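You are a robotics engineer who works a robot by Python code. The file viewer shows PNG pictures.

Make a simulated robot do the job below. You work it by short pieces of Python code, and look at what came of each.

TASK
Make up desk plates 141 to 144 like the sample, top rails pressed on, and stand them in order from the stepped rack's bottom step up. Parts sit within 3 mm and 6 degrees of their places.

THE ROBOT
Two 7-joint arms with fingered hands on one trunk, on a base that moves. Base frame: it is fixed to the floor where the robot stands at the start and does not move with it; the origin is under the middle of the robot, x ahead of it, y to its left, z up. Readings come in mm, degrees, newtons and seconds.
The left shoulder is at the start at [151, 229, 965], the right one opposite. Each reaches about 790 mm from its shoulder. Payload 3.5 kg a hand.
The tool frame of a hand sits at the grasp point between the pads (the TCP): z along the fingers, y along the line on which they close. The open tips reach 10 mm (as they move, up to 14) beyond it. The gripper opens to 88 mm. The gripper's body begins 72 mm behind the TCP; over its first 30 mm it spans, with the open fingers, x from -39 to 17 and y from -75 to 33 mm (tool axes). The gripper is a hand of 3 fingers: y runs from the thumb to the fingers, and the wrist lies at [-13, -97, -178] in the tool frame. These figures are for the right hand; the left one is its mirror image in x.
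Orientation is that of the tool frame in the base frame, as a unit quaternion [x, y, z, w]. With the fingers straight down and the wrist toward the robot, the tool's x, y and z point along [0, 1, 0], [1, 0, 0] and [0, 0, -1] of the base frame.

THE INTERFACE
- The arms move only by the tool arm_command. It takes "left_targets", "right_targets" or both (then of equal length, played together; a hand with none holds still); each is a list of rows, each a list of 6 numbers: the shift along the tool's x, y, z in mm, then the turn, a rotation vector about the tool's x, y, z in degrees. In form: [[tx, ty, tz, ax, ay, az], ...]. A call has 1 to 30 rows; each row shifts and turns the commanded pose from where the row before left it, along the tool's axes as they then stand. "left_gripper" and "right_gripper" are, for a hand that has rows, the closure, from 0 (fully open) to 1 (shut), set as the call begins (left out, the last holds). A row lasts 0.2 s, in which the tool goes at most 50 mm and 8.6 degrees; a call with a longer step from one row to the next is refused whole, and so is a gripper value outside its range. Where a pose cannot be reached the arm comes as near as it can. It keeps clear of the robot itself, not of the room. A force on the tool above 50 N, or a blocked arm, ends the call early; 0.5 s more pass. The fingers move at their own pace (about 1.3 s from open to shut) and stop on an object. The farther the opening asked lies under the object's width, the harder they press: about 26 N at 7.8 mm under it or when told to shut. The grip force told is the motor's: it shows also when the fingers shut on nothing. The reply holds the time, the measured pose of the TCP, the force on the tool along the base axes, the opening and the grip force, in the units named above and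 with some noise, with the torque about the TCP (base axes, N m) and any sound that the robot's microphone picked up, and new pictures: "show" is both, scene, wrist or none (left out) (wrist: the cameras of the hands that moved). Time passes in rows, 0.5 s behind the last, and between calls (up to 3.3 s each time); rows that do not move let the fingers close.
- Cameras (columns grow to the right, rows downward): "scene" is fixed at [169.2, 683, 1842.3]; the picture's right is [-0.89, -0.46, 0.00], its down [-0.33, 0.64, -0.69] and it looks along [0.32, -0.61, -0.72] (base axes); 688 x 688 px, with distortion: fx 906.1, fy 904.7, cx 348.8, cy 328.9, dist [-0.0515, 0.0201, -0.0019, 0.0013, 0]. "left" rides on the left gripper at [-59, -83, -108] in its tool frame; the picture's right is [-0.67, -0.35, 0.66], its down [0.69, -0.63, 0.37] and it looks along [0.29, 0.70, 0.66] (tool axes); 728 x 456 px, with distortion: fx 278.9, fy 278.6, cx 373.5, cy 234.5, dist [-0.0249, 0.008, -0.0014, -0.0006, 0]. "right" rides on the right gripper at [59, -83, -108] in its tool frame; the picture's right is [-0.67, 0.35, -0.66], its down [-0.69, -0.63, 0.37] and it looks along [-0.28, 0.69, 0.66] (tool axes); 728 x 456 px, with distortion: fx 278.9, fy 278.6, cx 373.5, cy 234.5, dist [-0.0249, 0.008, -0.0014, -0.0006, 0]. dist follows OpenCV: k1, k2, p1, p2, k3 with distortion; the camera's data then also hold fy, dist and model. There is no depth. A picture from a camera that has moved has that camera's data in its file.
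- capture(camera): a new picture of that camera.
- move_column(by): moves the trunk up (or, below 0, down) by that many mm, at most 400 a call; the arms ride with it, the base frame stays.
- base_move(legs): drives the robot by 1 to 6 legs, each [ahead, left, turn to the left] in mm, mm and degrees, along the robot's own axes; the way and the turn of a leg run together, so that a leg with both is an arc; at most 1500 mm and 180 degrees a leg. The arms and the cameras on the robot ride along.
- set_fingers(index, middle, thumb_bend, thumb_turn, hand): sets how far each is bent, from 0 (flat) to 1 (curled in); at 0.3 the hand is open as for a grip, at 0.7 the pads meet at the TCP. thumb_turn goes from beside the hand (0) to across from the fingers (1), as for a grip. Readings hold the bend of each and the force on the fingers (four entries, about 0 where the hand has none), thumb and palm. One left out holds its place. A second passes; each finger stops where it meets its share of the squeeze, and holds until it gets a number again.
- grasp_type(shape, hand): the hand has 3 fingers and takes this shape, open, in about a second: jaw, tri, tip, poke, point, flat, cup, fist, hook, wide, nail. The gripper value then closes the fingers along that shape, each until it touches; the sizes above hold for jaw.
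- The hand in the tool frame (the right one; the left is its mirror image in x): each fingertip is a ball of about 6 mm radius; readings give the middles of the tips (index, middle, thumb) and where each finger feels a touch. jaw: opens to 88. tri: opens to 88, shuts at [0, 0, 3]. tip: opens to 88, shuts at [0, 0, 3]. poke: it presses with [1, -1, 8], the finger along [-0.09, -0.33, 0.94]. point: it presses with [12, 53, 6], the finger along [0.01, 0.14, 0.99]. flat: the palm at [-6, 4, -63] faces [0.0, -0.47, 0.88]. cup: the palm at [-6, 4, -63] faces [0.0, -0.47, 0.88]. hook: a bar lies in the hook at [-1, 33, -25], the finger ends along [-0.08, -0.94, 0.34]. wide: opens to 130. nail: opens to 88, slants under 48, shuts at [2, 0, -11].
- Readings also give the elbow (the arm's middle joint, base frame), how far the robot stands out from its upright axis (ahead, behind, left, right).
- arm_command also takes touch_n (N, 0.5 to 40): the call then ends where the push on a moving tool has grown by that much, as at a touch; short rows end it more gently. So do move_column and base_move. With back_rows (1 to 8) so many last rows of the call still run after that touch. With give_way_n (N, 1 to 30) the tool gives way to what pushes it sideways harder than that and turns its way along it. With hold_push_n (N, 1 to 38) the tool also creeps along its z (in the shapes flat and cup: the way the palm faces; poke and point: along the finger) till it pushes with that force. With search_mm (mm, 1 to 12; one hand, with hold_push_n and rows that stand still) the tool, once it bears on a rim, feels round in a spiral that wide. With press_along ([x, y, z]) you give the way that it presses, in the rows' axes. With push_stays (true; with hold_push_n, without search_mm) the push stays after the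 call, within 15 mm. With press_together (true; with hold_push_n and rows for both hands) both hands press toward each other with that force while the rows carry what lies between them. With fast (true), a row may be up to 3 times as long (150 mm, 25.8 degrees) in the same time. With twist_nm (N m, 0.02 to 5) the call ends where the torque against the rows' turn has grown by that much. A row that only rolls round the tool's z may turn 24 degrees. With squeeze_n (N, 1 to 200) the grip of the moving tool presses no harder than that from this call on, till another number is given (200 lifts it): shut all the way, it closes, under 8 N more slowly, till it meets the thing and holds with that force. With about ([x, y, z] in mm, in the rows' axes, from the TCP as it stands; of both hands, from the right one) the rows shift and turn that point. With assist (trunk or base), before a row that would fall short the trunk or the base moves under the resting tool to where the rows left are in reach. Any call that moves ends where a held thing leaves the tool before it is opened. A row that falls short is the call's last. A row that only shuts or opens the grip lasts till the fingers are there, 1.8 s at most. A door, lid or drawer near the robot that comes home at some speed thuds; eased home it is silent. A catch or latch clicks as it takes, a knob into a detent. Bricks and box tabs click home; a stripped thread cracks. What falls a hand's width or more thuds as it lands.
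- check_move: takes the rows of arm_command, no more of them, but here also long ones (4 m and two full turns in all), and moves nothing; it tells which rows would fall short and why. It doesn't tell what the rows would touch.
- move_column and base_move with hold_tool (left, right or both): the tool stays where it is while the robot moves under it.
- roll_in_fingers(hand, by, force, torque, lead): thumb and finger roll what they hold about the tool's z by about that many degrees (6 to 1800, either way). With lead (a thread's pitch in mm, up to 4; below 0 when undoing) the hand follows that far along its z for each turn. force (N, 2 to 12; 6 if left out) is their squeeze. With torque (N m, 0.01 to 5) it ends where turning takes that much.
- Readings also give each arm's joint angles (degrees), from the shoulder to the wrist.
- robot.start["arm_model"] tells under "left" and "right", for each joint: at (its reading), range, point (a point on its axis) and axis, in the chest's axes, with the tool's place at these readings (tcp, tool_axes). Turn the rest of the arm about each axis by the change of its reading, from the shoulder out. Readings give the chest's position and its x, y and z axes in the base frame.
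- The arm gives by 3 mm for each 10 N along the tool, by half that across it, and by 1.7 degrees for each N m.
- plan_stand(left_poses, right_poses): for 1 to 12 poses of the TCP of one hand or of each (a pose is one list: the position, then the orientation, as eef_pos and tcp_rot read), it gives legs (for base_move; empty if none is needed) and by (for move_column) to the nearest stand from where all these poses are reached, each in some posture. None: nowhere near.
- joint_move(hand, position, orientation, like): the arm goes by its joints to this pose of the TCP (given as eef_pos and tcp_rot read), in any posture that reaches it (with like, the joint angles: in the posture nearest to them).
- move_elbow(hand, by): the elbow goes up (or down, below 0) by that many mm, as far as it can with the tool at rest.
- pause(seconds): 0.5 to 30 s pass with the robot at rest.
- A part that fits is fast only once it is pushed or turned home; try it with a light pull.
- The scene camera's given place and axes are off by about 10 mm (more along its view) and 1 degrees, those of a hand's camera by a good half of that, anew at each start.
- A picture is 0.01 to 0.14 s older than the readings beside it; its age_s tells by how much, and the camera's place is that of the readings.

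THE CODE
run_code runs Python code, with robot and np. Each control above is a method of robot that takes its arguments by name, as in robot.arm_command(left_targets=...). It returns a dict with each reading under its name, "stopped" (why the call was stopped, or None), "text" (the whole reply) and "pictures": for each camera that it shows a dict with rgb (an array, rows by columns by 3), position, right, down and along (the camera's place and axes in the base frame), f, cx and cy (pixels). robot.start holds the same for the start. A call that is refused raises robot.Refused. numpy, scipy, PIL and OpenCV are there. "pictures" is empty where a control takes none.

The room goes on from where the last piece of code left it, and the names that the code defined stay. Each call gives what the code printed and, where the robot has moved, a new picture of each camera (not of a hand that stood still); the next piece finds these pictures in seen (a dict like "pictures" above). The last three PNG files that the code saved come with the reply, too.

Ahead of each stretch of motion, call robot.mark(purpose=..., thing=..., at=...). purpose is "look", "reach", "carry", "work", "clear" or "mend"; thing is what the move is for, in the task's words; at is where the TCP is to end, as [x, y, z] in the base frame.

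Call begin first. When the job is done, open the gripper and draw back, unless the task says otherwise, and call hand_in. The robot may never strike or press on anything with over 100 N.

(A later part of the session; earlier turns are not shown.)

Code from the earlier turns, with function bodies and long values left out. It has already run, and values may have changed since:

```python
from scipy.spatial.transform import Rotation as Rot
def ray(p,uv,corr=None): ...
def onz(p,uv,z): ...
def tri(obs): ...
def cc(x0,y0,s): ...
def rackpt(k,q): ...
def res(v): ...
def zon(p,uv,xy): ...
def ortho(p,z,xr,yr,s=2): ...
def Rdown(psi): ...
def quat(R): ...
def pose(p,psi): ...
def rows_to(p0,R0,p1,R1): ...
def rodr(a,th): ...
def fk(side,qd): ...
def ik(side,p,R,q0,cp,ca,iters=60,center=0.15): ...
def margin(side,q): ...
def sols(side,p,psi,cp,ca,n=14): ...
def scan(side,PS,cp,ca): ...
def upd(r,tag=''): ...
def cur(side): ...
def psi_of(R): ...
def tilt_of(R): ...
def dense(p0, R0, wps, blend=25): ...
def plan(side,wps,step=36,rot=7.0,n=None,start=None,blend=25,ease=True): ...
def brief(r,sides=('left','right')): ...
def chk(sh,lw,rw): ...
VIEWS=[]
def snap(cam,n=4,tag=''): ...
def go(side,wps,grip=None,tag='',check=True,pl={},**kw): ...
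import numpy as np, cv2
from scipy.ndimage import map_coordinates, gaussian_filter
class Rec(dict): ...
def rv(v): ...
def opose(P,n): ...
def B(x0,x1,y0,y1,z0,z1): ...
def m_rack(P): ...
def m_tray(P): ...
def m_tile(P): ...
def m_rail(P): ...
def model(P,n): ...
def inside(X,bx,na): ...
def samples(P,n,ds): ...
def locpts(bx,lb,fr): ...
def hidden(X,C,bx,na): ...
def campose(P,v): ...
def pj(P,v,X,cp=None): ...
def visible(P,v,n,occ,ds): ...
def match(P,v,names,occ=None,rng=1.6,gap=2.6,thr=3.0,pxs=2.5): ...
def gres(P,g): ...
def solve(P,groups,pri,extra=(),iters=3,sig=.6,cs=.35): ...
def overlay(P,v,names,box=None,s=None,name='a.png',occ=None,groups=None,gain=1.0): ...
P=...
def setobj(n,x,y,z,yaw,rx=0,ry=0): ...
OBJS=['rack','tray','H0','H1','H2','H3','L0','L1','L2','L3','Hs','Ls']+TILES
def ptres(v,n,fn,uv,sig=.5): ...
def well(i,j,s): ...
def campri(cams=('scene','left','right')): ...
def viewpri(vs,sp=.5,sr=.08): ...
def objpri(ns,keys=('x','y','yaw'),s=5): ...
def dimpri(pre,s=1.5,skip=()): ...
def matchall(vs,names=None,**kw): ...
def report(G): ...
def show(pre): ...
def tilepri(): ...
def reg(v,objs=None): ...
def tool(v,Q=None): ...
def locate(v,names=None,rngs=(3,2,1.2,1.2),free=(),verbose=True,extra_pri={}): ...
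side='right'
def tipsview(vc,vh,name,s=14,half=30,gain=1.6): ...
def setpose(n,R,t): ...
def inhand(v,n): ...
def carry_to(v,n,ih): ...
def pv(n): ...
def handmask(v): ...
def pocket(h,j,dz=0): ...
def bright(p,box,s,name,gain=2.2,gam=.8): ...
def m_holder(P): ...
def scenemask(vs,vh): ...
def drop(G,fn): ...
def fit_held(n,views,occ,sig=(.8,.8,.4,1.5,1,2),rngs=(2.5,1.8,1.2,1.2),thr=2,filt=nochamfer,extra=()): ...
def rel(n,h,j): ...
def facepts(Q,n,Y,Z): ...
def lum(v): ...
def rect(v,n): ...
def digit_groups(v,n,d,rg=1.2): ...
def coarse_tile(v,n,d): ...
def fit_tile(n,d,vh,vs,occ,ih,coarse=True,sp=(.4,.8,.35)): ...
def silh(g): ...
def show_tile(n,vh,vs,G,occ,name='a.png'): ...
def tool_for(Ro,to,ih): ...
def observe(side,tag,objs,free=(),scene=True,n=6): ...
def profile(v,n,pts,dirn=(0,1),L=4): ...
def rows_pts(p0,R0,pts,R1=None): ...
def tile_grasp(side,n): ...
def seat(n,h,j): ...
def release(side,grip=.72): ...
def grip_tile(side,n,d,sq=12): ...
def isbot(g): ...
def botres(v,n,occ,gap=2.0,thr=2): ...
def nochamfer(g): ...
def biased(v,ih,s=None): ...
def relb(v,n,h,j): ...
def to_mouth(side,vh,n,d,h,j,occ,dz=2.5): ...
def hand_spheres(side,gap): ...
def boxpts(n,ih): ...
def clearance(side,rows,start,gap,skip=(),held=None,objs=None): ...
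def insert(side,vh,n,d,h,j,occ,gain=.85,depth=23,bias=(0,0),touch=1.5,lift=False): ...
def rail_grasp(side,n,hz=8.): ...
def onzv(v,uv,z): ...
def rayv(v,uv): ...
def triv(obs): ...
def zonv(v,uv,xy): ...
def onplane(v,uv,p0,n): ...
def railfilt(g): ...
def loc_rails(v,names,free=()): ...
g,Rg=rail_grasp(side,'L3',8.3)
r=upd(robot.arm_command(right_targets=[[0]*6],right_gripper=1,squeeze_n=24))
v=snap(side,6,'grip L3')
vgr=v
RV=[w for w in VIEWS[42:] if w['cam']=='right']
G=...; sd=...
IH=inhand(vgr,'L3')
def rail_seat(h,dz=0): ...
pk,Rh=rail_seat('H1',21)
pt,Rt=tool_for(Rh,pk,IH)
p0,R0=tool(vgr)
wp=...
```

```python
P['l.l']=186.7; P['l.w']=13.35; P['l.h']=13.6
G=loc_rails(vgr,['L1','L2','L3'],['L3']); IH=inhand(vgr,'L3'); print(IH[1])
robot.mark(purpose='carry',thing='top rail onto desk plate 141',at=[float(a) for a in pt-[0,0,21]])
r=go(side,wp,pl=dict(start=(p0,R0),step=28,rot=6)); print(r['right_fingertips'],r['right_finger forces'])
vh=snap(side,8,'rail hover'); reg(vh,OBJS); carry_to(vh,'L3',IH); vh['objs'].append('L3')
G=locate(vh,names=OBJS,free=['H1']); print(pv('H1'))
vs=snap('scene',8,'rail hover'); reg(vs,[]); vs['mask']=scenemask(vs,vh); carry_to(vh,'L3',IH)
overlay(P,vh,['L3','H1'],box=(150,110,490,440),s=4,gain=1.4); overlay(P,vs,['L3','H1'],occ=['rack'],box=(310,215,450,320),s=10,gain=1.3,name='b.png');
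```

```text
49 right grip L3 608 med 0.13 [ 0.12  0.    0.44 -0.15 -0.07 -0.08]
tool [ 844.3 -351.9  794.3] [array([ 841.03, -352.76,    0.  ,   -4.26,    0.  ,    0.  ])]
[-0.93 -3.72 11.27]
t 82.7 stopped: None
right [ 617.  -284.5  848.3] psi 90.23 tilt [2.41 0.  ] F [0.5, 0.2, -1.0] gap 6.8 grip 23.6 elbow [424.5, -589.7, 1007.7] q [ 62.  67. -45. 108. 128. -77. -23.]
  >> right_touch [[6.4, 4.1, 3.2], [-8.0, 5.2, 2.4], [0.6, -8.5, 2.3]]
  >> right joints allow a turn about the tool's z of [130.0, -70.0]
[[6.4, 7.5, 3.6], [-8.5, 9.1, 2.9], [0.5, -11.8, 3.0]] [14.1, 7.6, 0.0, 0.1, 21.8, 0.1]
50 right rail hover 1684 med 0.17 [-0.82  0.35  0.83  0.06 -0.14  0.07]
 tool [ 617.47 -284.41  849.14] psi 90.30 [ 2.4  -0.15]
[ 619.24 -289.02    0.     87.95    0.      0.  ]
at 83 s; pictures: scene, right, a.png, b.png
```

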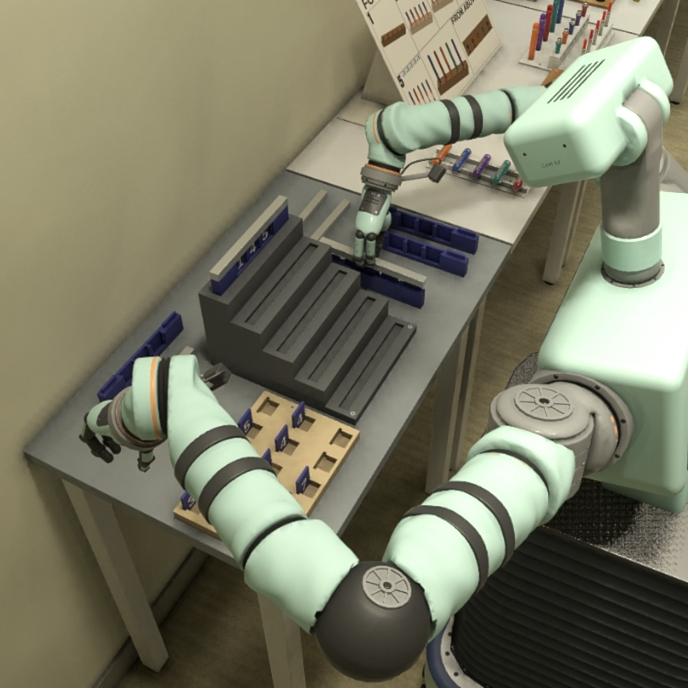

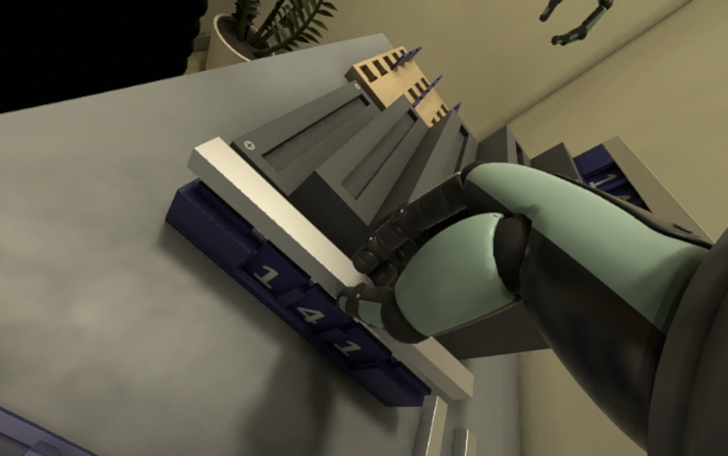

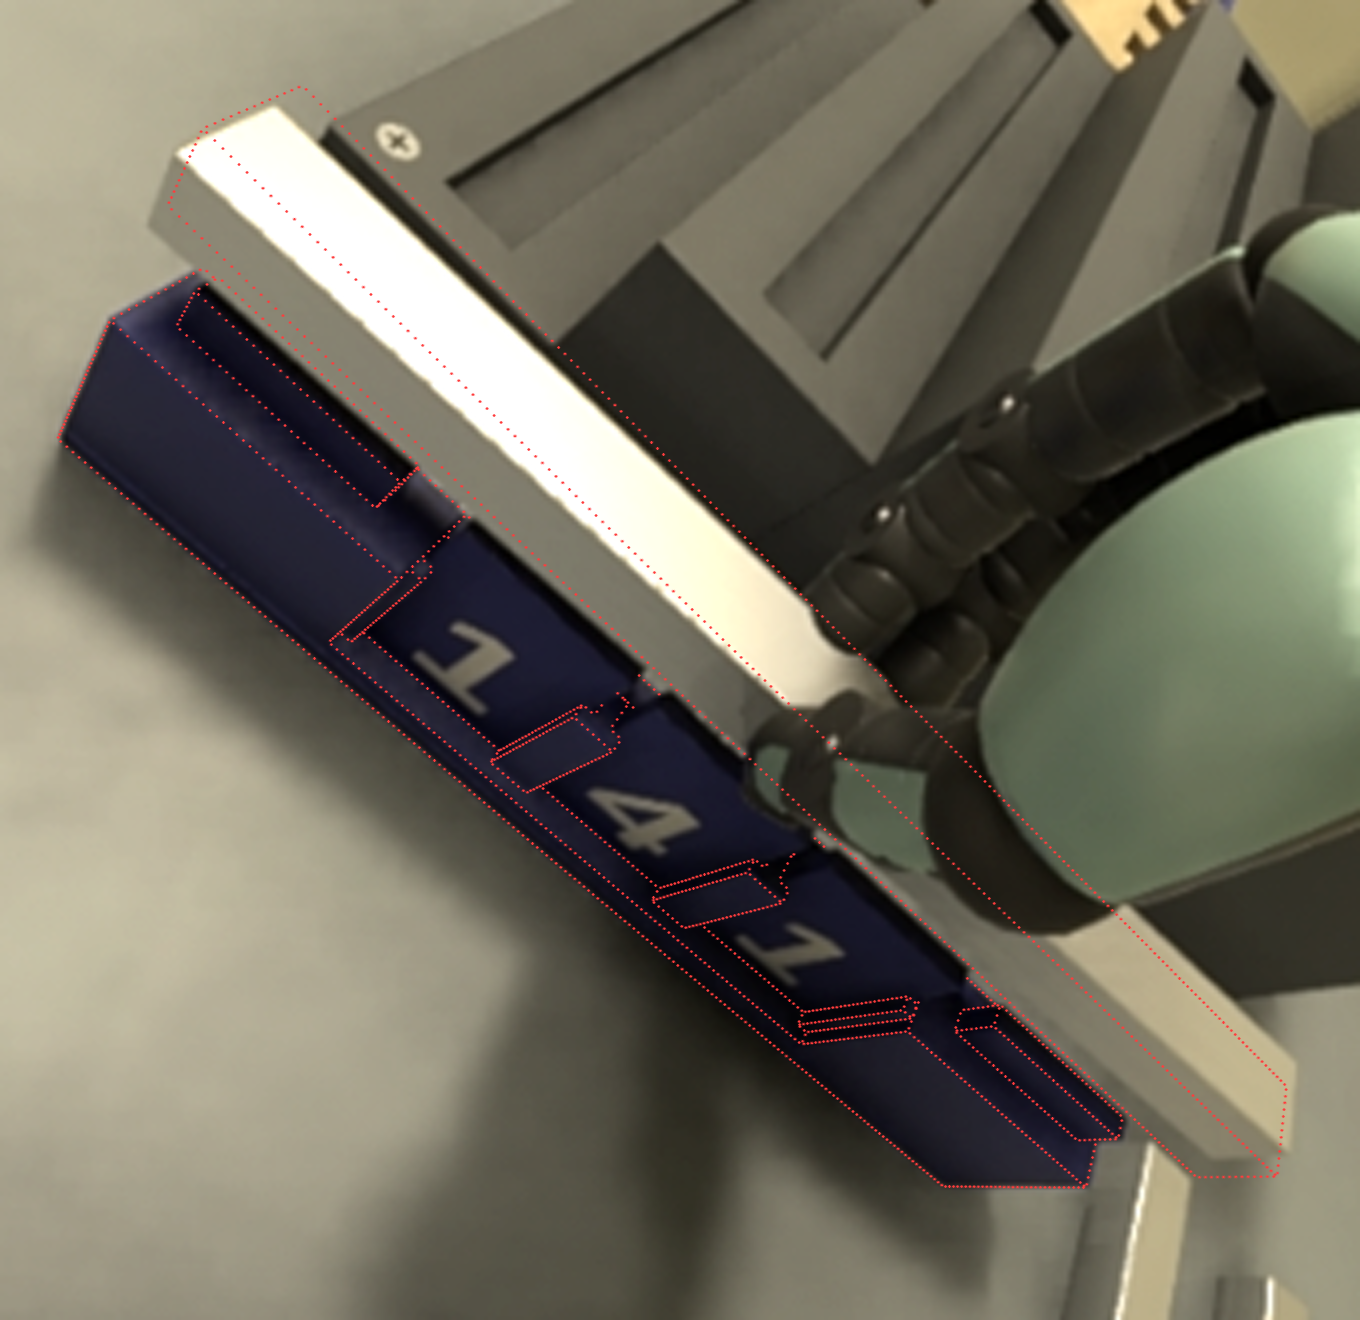

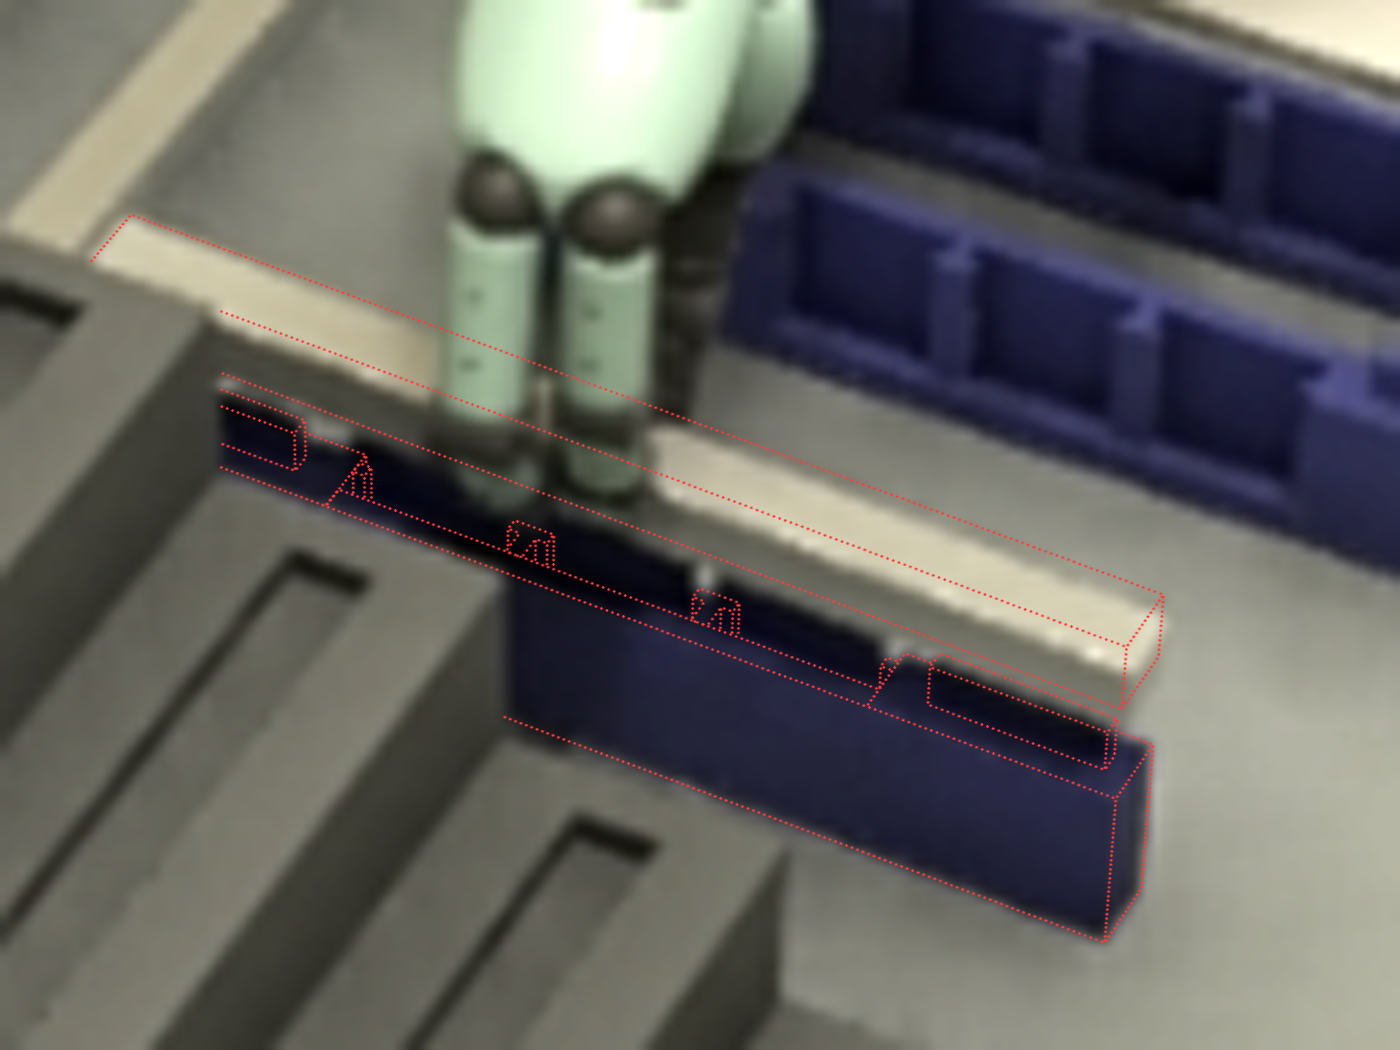

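```python
def coarse_rail(n,views,occ,ry=6,rr=5,st=.5):
    R0,t0=opose(P,n); piv=t0+R0@[0,0,8.]; dat=[]
    for w in views:
        s=visible(P,w,n,list(occ)+[n],2.0); bx,na=model(P,n); X=locpts(bx,s['lb'],s['fr']); ok=~w['mask'][s['uv'][:,1].round().astype(int),s['uv'][:,0].round().astype(int)]
        im=gaussian_filter(np.sqrt(w['rgb'].astype(np.float32)),(.8,.8,0)); gy,gx=np.gradient(im,axis=(0,1))
        dat.append((w,X[ok]-[0,0,8.],s['tan'][ok],gx,gy,campose(P,w),np.where(s['ax'][ok]==1,1,2.5)))
    best=(-1,)
    for a in np.arange(-ry,ry+.01,st):
        for b in np.arange(-rr,rr+.01,st):
            R=R0@rv([b,0,a])
            for dx in(-1.2,-.6,0,.6,1.2):
                sc=0
                for w,X,tn,gx,gy,cp,wt in dat:
                    uv=np.round(pj(P,w,(X+[dx,0,0])@R.T+piv,cp)).astype(int); u=np.clip(uv[:,0],0,gx.shape[1]-1); y=np.clip(uv[:,1],0,gx.shape[0]-1)
                    sc+=(wt*np.minimum(np.linalg.norm(-gx[y,u]*tn[:,1:2]+gy[y,u]*tn[:,0:1],axis=1),1.2)).mean()
                if sc>best[0]: best=(sc,a,b,dx)
    sc,a,b,dx=best; R=R0@rv([b,0,a]); setpose(n,R,piv+R@[dx,0,-8.]); print('coarse',best)
def fit_rail(n,vh,others,occ,ih,coarse=True,sp=(.6,1.,.5),dims=False):
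    carry_to(vh,n,ih); gp=ih[1]+ih[0]@[0,0,8.]
    if coarse: coarse_rail(n,[vh]+others,occ)
    def pin(Q):
        p,R=tool(vh,Q); Ro,to=opose(Q,n); return (R.T@(to+Ro@[0,0,8.]-p)-gp)/np.array(sp)
    k0=pv(n).copy(); keys=['x','y','z','yaw','rx','ry']; sig=(5,5,5,3,3,2)
    for rg in(2.5,1.8,1.2,1.0):
        G=[]
        for w in[vh]+others: G+=match(P,w,[n],occ=occ,rng=rg if w is vh else min(rg,1.3),gap=max(2.0,rg+.6) if w is vh else 1.5,thr=4,pxs=2)
        G=drop(G,railfilt)
        sd=solve(P,G,{**{n+'.'+k:(k0[i],sig[i]) for i,k in enumerate(keys)},**(dimpri(('l.',),.5) if dims else {})},[pin],cs=max(.3,rg/3),sig=.5)
    ih2=inhand(vh,n)
    print(n,pv(n),'sd',np.array(list(sd.values())),[(g['v']['cam'],len(g['m']),round(float(np.median(np.abs(gres(P,g)))),2)) for g in G],'pin',pin(P)*sp,'inhand',ih2[1],Rot.from_matrix(Rdown(0)@ih2[0]).as_rotvec(degrees=True)); return G
def rail_rel(n,h):
    pk,Rh=rail_seat(h); R,t=opose(P,n); c=Rh.T@(t-pk); print(' REL c',c,'left tongue',Rh.T@(t+R@[0,75,0]-pk)-[0,75,0],'right',Rh.T@(t+R@[0,-75,0]-pk)+[0,75,0],'ang',Rot.from_matrix(Rh.T@R).as_rotvec(degrees=True)); return c,Rot.from_matrix(Rh.T@R).as_rotvec(degrees=True)
def show_rail(n,h,vh,vs,G,occ):
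    overlay(P,vh,[n,h],occ=occ,s=4,gain=1.3,groups=G)
    if vs is not None: overlay(P,vs,[n,h],occ=occ,s=9,gain=1.3,name='b.png',groups=G)
occ=['H1','rack','Ka','Kb','Kc']
G=fit_rail('L3',vh,[vs],occ,IH); rail_rel('L3','H1'); IH1=inhand(vh,'L3')
G=locate(vh,names=OBJS,free=['H1'],rngs=(1.2,1.2)); print(pv('H1'))
G=fit_rail('L3',vh,[],occ,IH1,coarse=False); rail_rel('L3','H1')
G=fit_rail('L3',vh,[vs],occ,IH1,coarse=False,sp=(2,2,2),dims=True); rail_rel('L3','H1'); show('l.'); show_rail('L3','H1',vh,vs,G,occ)
```

```text
coarse (np.float64(1.871600070108534), np.float64(1.0), np.float64(-2.0), 0.6)
L3 [ 617.9  -287.05   53.79   88.62   -2.13    3.38] sd [0.1  0.11 0.09 0.08 0.1  0.96] [('right', 264, 0.1), ('scene', 37, 0.31)] pin [0.83 1.05 1.12] inhand [-0.38 -3.15 12.35] [-1.95  5.81 -1.63]
 REL c [ 1.92  1.41 20.76] left tongue [ 0.96  1.35 17.97] right [ 2.88  1.47 23.54] ang [-2.15  3.37  0.67]
50 right rail hover 1731 med 0.17 [-0.83  0.36  0.8   0.06 -0.14  0.06]
 tool [ 617.47 -284.4   849.13] psi 90.30 [ 2.4  -0.15]
[ 619.27 -288.98    0.     87.98    0.      0.  ]
L3 [ 618.01 -287.18   54.01   88.76   -1.97    3.01] sd [0.13 0.1  0.13 0.13 0.15 1.03] [('right', 270, 0.06)] pin [-0.13 -0.19 -0.24] inhand [-0.49 -3.29 12.12] [-1.79  5.44 -1.5 ]
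 REL c [ 1.76  1.32 20.97] left tongue [ 0.67  1.27 18.4 ] right [ 2.85  1.38 23.54] ang [-1.99  3.    0.78]
L3 [ 618.03 -286.49   53.64   88.58   -2.24    1.4 ] sd [0.14 0.14 0.15 0.07 0.09 0.98 0.12 0.26 0.15] [('right', 274, 0.06), ('scene', 35, 0.05)] pin [-0.11  0.25  0.13] inhand [-0.51 -2.63 12.51] [-2.09  3.84 -1.67]
 REL c [ 2.44  1.33 20.61] left tongue [ 1.62  1.27 17.68] right [ 3.27  1.39 23.54] ang [-2.25  1.39  0.6 ]
l.w=13.99 l.l=187.54 l.h=13.10
at 83 s; pictures: a.png, b.png
```

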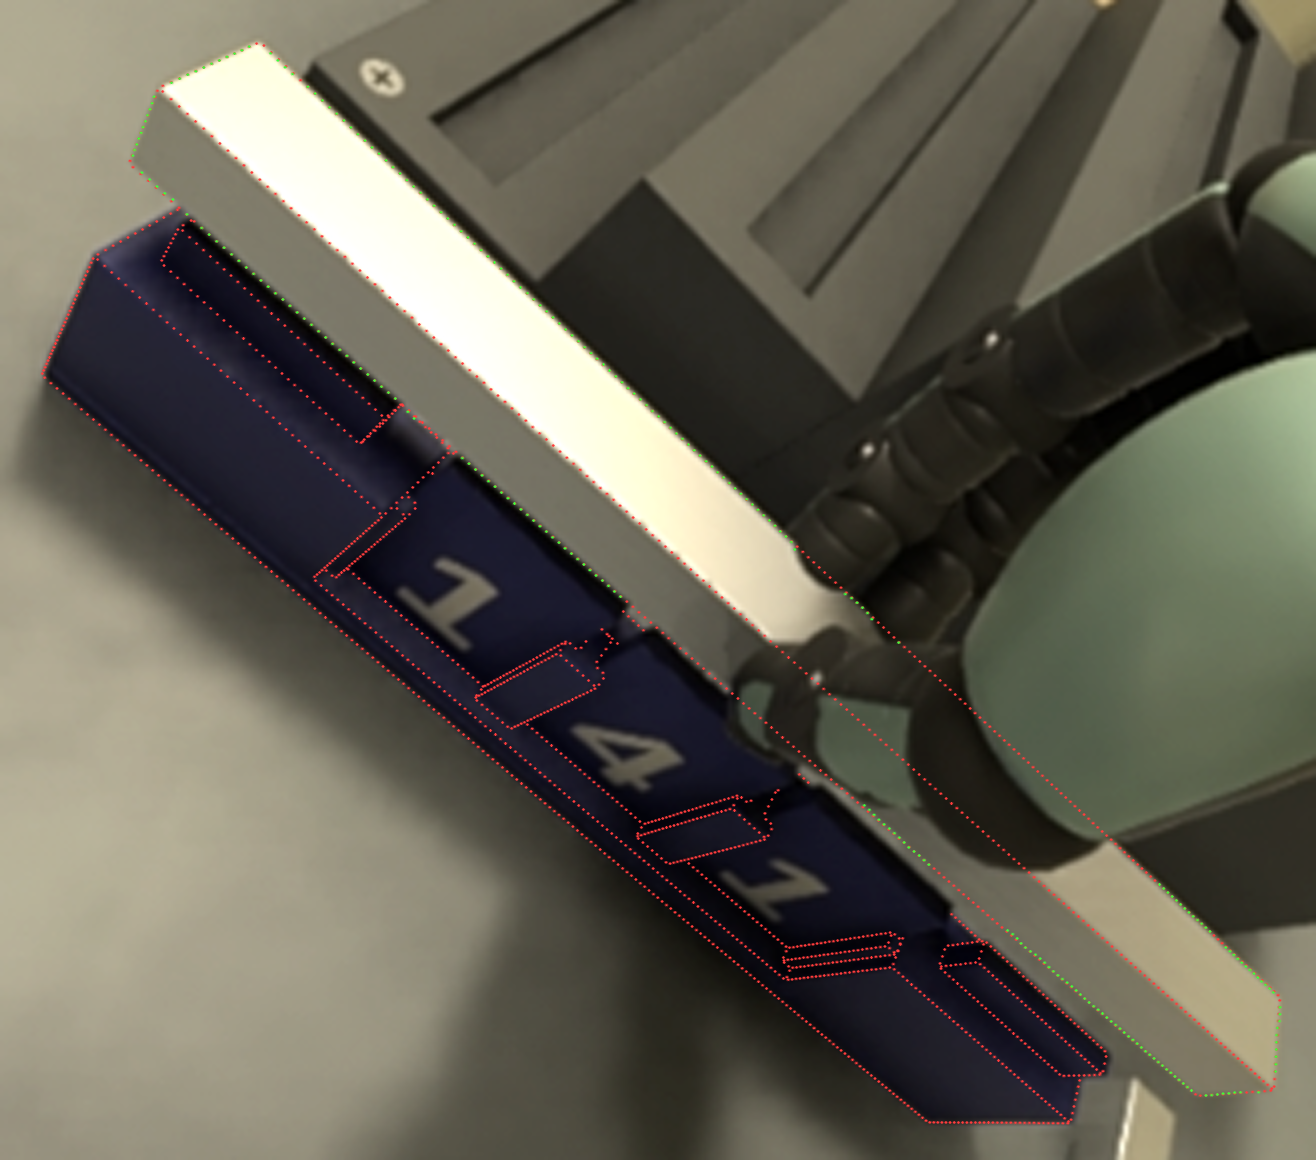

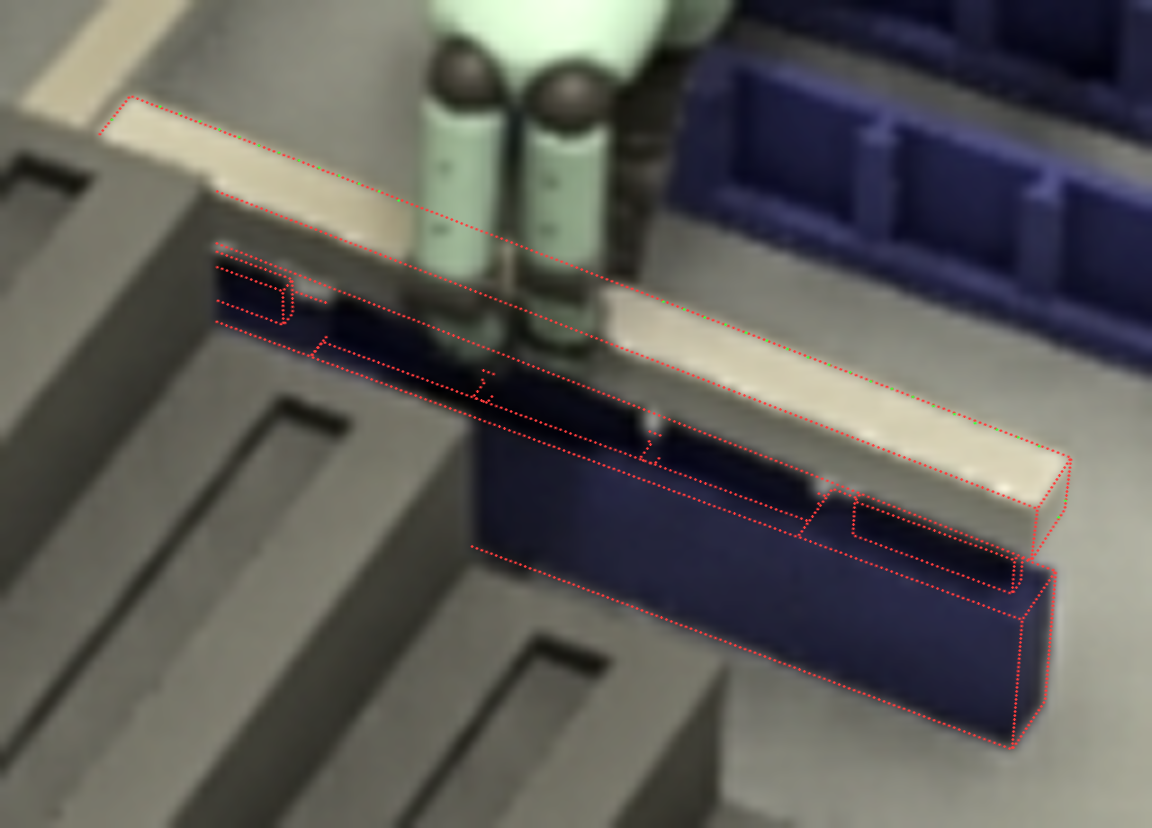

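```python
P['l.l']=187.3; P['l.w']=13.9; P['l.h']=13.15
G=fit_rail('L3',vh,[vs],occ,inhand(vh,'L3'),coarse=False,sp=(2,2,2)); rail_rel('L3','H1'); IH=inhand(vh,'L3')
def rail_observe(side,n,h,occ,ih,tag,others=('scene',),coarse=False,free=True):
    v=snap(side,8,tag); reg(v,OBJS); carry_to(v,n,ih); v['objs'].append(n)
    G=locate(v,names=OBJS,free=[h] if free else []); print(h,pv(h)); ws=[]
    if 'scene' in others:
        vs=snap('scene',8,tag); reg(vs,[]); vs['mask']=scenemask(vs,v); ws.append(vs)
    G=fit_rail(n,v,ws,occ,ih,coarse=coarse,sp=(.6,1,.6)); rail_rel(n,h); show_rail(n,h,v,ws[0] if ws else None,G,occ); return v,(ws[0] if ws else None)
pk,Rh=rail_seat('H1',12.7); pt,Rt=tool_for(Rh,pk,IH)
r=go(side,[(pt+[0,0,3],Rt,2),(pt,Rt)],pl=dict(start=tool(vh),n=4))
vh,vs=rail_observe(side,'L3','H1',occ,IH,'rail mouth')
```

```text
L3 [ 617.94 -286.58   53.71   88.57   -2.25    1.48] sd [0.08 0.09 0.07 0.07 0.08 0.83] [('right', 273, 0.07), ('scene', 36, 0.06)] pin [ 0.09 -0.07 -0.07] inhand [-0.42 -2.71 12.43] [-2.1   3.92 -1.68]
 REL c [ 2.35  1.42 20.68] left tongue [ 1.54  1.35 17.73] right [ 3.16  1.48 23.63] ang [-2.26  1.47  0.59]
t 83.8 stopped: None
right [ 620.9 -286.1  840.5] psi 89.69 tilt [4.13 2.17] F [-0.4, 0.6, -0.8] gap 6.8 grip 24.5 elbow [425.1, -588.1, 1001.6] q [ 61.  66. -45. 105. 130. -77. -25.]
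  >> right_touch [[6.0, 5.1, 3.3], [-7.8, 5.0, 3.5], [0.5, -8.7, 1.5]]
  >> right joints allow a turn about the tool's z of [130.0, -60.0]
52 right rail mouth 1913 med 0.16 [-0.34  1.36  0.83 -0.   -0.06  0.02]
 tool [ 620.73 -285.82  841.2 ] psi 89.73 [4.15 2.08]
H1 [ 619.27 -289.07    0.     87.95    0.      0.  ]
L3 [ 620.58 -287.62   45.62   87.98   -0.15    0.3 ] sd [0.07 0.09 0.06 0.06 0.07 0.8 ] [('right', 288, 0.07), ('scene', 50, 0.11)] pin [0.13 0.07 0.11] inhand [-0.32 -2.71 12.54] [-2.31  4.41 -1.83]
 REL c [ 1.5  -1.26 12.59] left tongue [ 1.47 -1.26 12.39] right [ 1.53 -1.26 12.78] ang [-0.15  0.3   0.03]
at 84 s; pictures: scene, right, a.png, b.png
```

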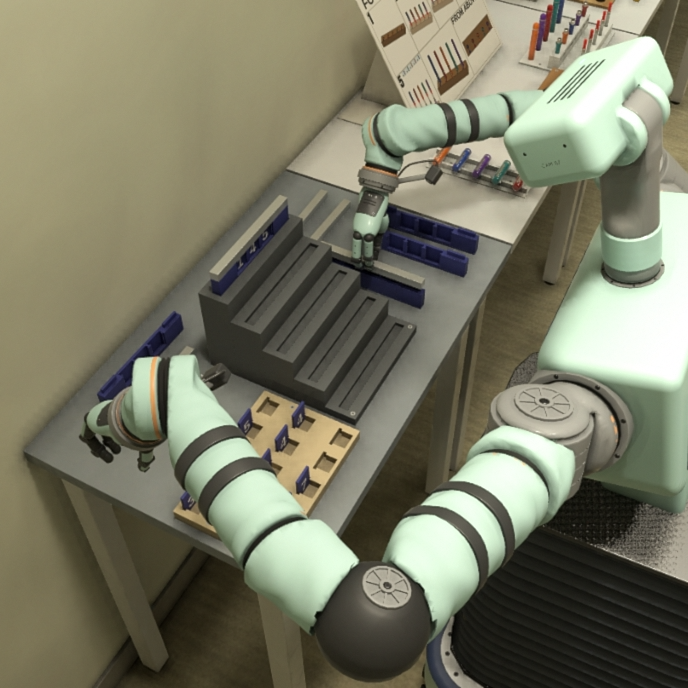

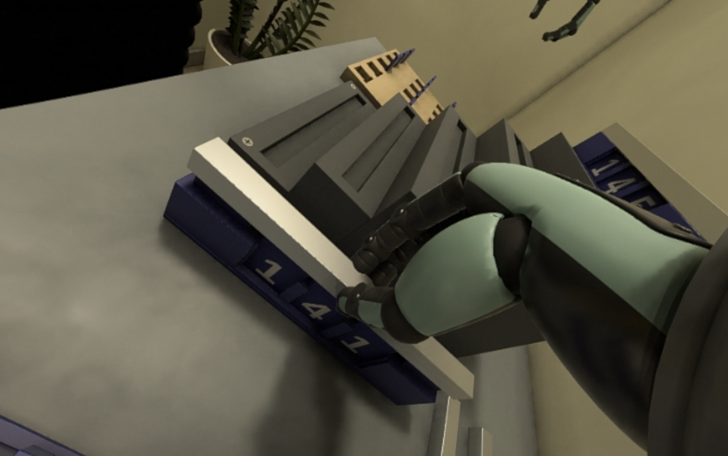

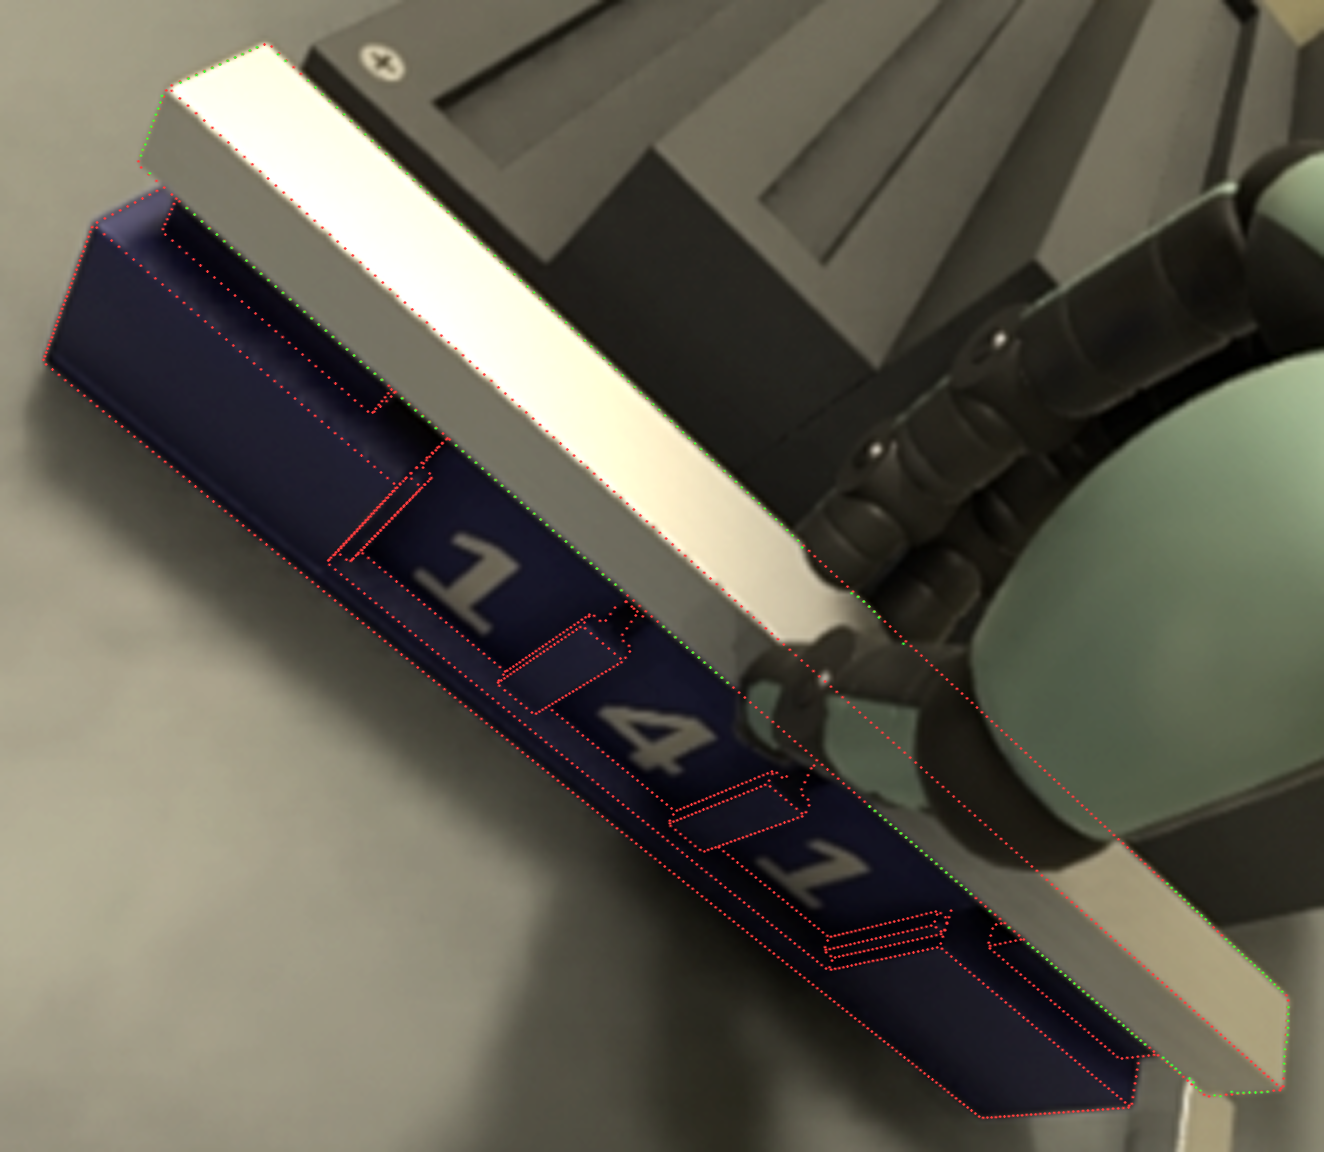

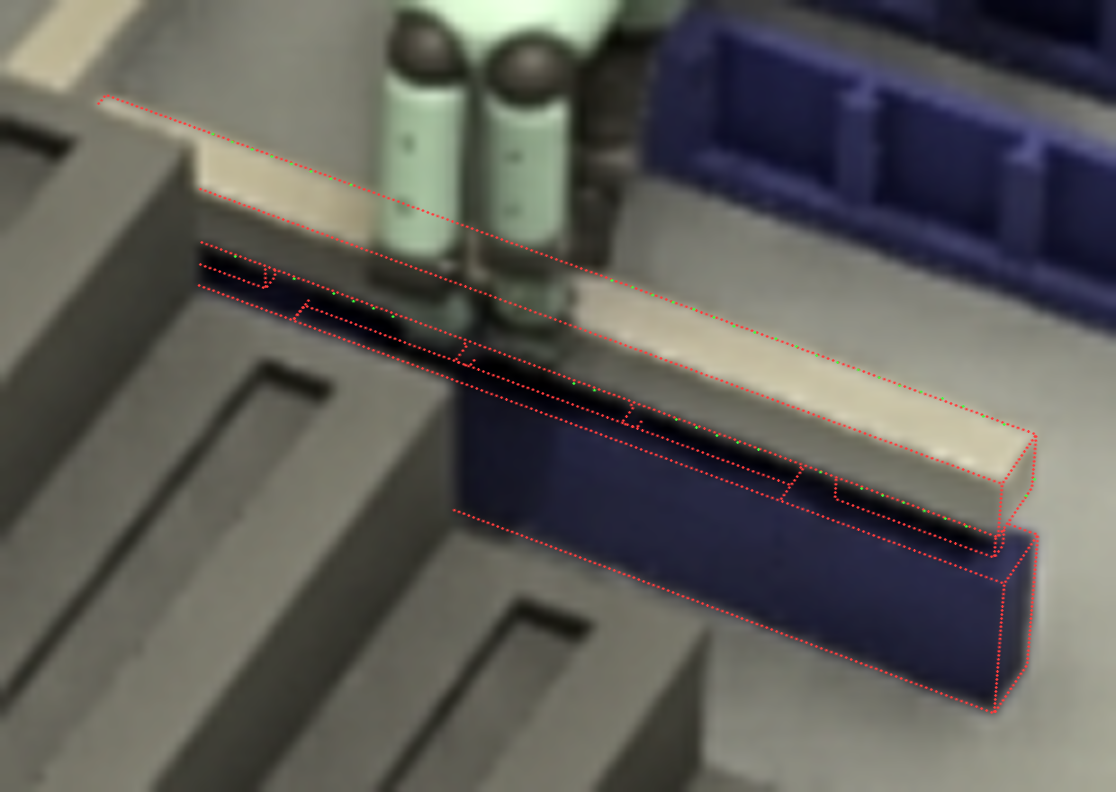

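```python
IH=inhand(vh,'L3'); p0,R0=tool(vh); pk,Rh=rail_seat('H1'); c,a=rail_rel('L3','H1')
r=upd(robot.arm_command(right_targets=rows_pts(p0,R0,[p0+Rh@[-c[0],-c[1],-.3],p0+Rh@[-c[0],-c[1],-1.0]]))); brief(r,['right'])
vh,vs=rail_observe(side,'L3','H1',occ,IH,'rail mouth2')
```

```text
REL c [ 1.5  -1.26 12.59] left tongue [ 1.47 -1.26 12.39] right [ 1.53 -1.26 12.78] ang [-0.15  0.3   0.03]
t 84.4 stopped: None
right [ 618.8 -287.6  839.4] psi 89.70 tilt [4.02 2.05] F [-0.1, -0.1, 0.2] gap 6.9 grip 23.8 elbow [421.2, -585.1, 999.2] q [ 61.  66. -44. 105. 130. -77. -26.]
  >> right_touch [[4.5, 4.9, 3.0], [-7.4, 5.8, 2.2], [1.4, -9.7, 2.4]]
  >> right joints allow a turn about the tool's z of [130.0, -60.0]
54 right rail mouth2 1891 med 0.16 [-0.52  0.11  0.73  0.07 -0.01  0.01]
 tool [ 618.77 -287.09  839.99] psi 89.71 [4.12 2.03]
H1 [ 619.32 -288.98    0.     87.97    0.      0.  ]
L3 [ 618.56 -288.98   44.4    88.06   -0.16    0.56] sd [0.07 0.09 0.06 0.06 0.07 0.86] [('right', 290, 0.1), ('scene', 53, 0.11)] pin [ 0.06 -0.06  0.01] inhand [-0.25 -2.8  12.55] [-2.26  4.65 -1.72]
 REL c [-0.03  0.75 11.36] left tongue [-0.15  0.75 11.16] right [ 0.09  0.75 11.57] ang [-0.16  0.56  0.09]
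at 84 s; pictures: scene, a.png, b.png
```

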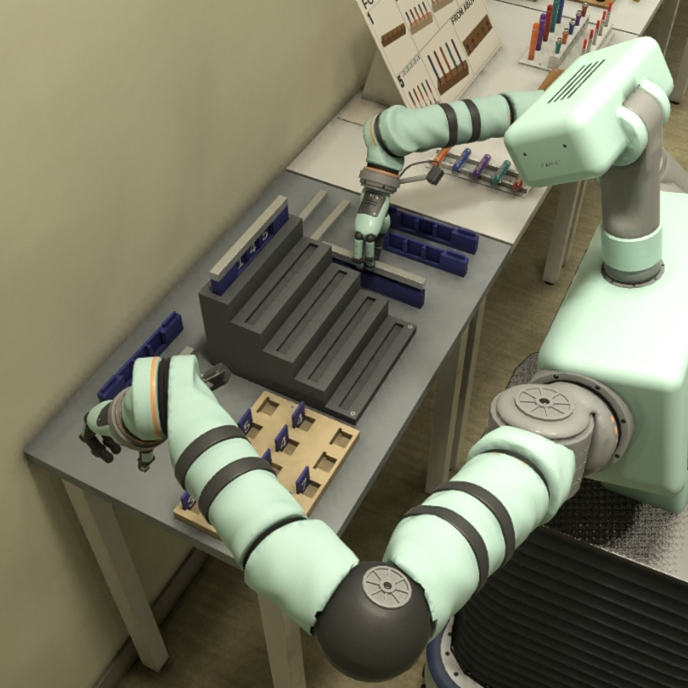

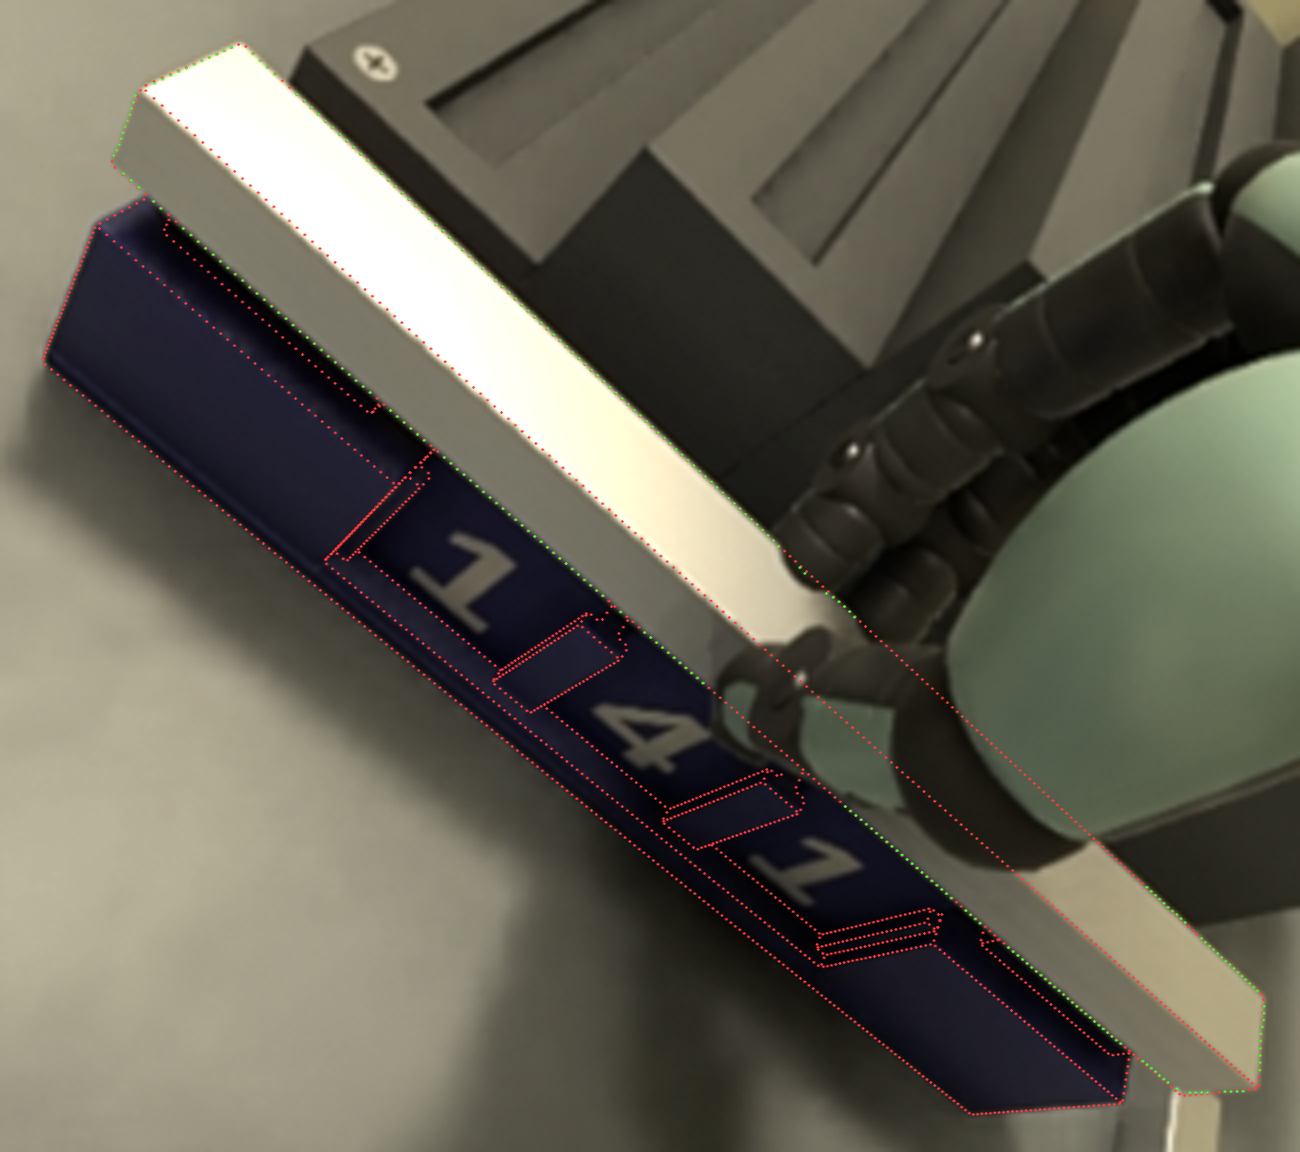

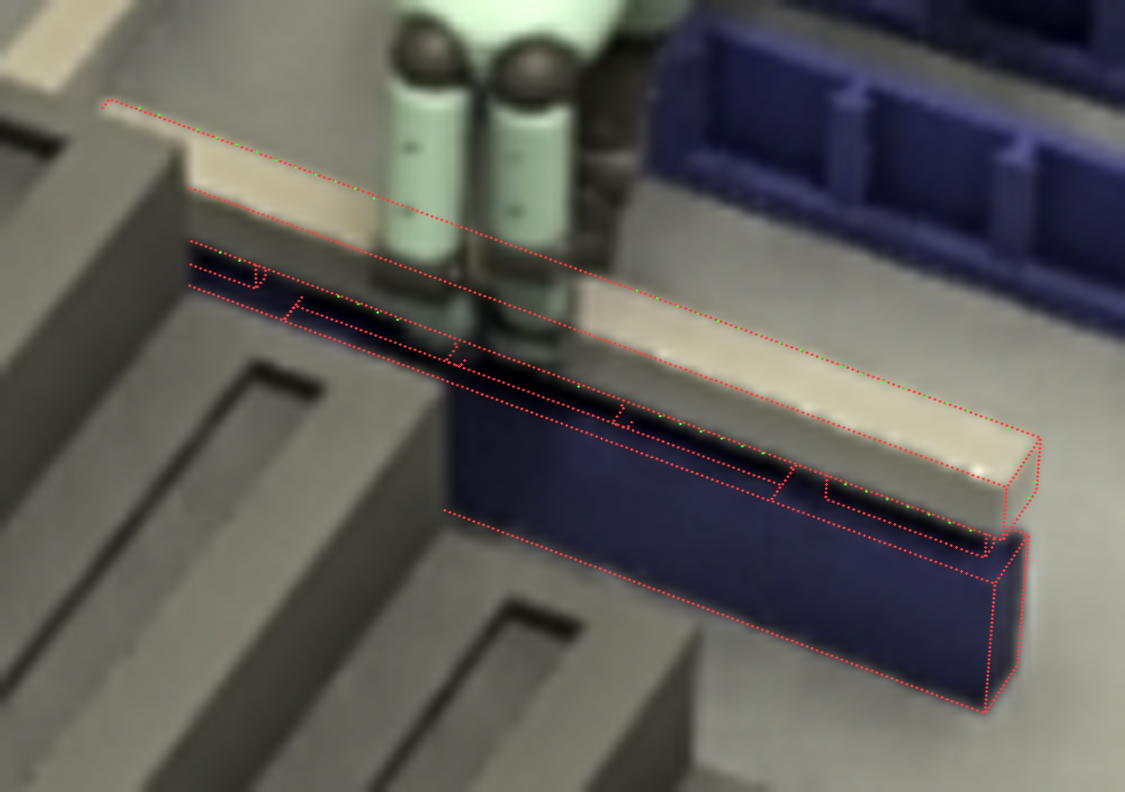

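```python
IH=inhand(vh,'L3'); p0,R0=tool(vh); pk,Rh=rail_seat('H1'); c,a=rail_rel('L3','H1')
robot.mark(purpose='work',thing='press the top rail onto desk plate 141',at=[float(x) for x in p0-[0,0,c[2]]])
base=p0+Rh@[0,-.3,-c[2]]
r=upd(robot.arm_command(right_targets=rows_pts(p0,R0,[base+[0,0,z] for z in np.arange(c[2]-.8,-1.6,-.9)]),touch_n=3)); brief(r,['right'])
vh,vs=rail_observe(side,'L3','H1',occ,IH,'rail down')
```

```text
REL c [-0.03  0.75 11.36] left tongue [-0.15  0.75 11.16] right [ 0.09  0.75 11.57] ang [-0.16  0.56  0.09]
t 87.7 stopped: stopped in row 14 (right hand): the force on the tool changed by as much as was asked; the commanded pose now lies on the row's line, as far along as the tool got
right [ 618.5 -288.3  828.4] psi 89.70 tilt [4.02 2.05] F [0.1, -0.3, 0.7] gap 7.2 grip 23.8 elbow [418.3, -588.5, 995.4] q [ 60.  66. -44. 105. 129. -76. -27.]
  >> right_touch [[4.9, 5.0, 2.8], [-7.9, 5.0, 2.7], [0.6, -9.0, 2.5]]
  >> right joints allow a turn about the tool's z of [130.0, -70.0]
  >> stopped in row 14 (right hand) the force on the tool changed by as much as was asked; the commanded pose now lies on the row's line, as far along as the tool got
56 right rail down 2024 med 0.16 [ 0.02 -0.29  0.57  0.07 -0.01  0.03]
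 tool [ 618.54 -288.63  830.24] psi 89.68 [4.09 2.06]
H1 [ 618.62 -290.1     0.     88.3     0.      0.  ]
L3 [ 618.58 -290.65   34.93   88.36   -0.19    0.18] sd [0.08 0.11 0.07 0.08 0.08 0.88] [('right', 207, 0.06), ('scene', 29, 0.09)] pin [-0.24 -0.17 -0.3 ] inhand [-0.5  -2.91 12.25] [-2.31  4.24 -1.39]
 REL c [-0.55  0.02  1.9 ] left tongue [-0.63  0.02  1.66] right [-0.47  0.02  2.14] ang [-0.19  0.18  0.06]
at 88 s; pictures: scene, right, a.png, b.png
```

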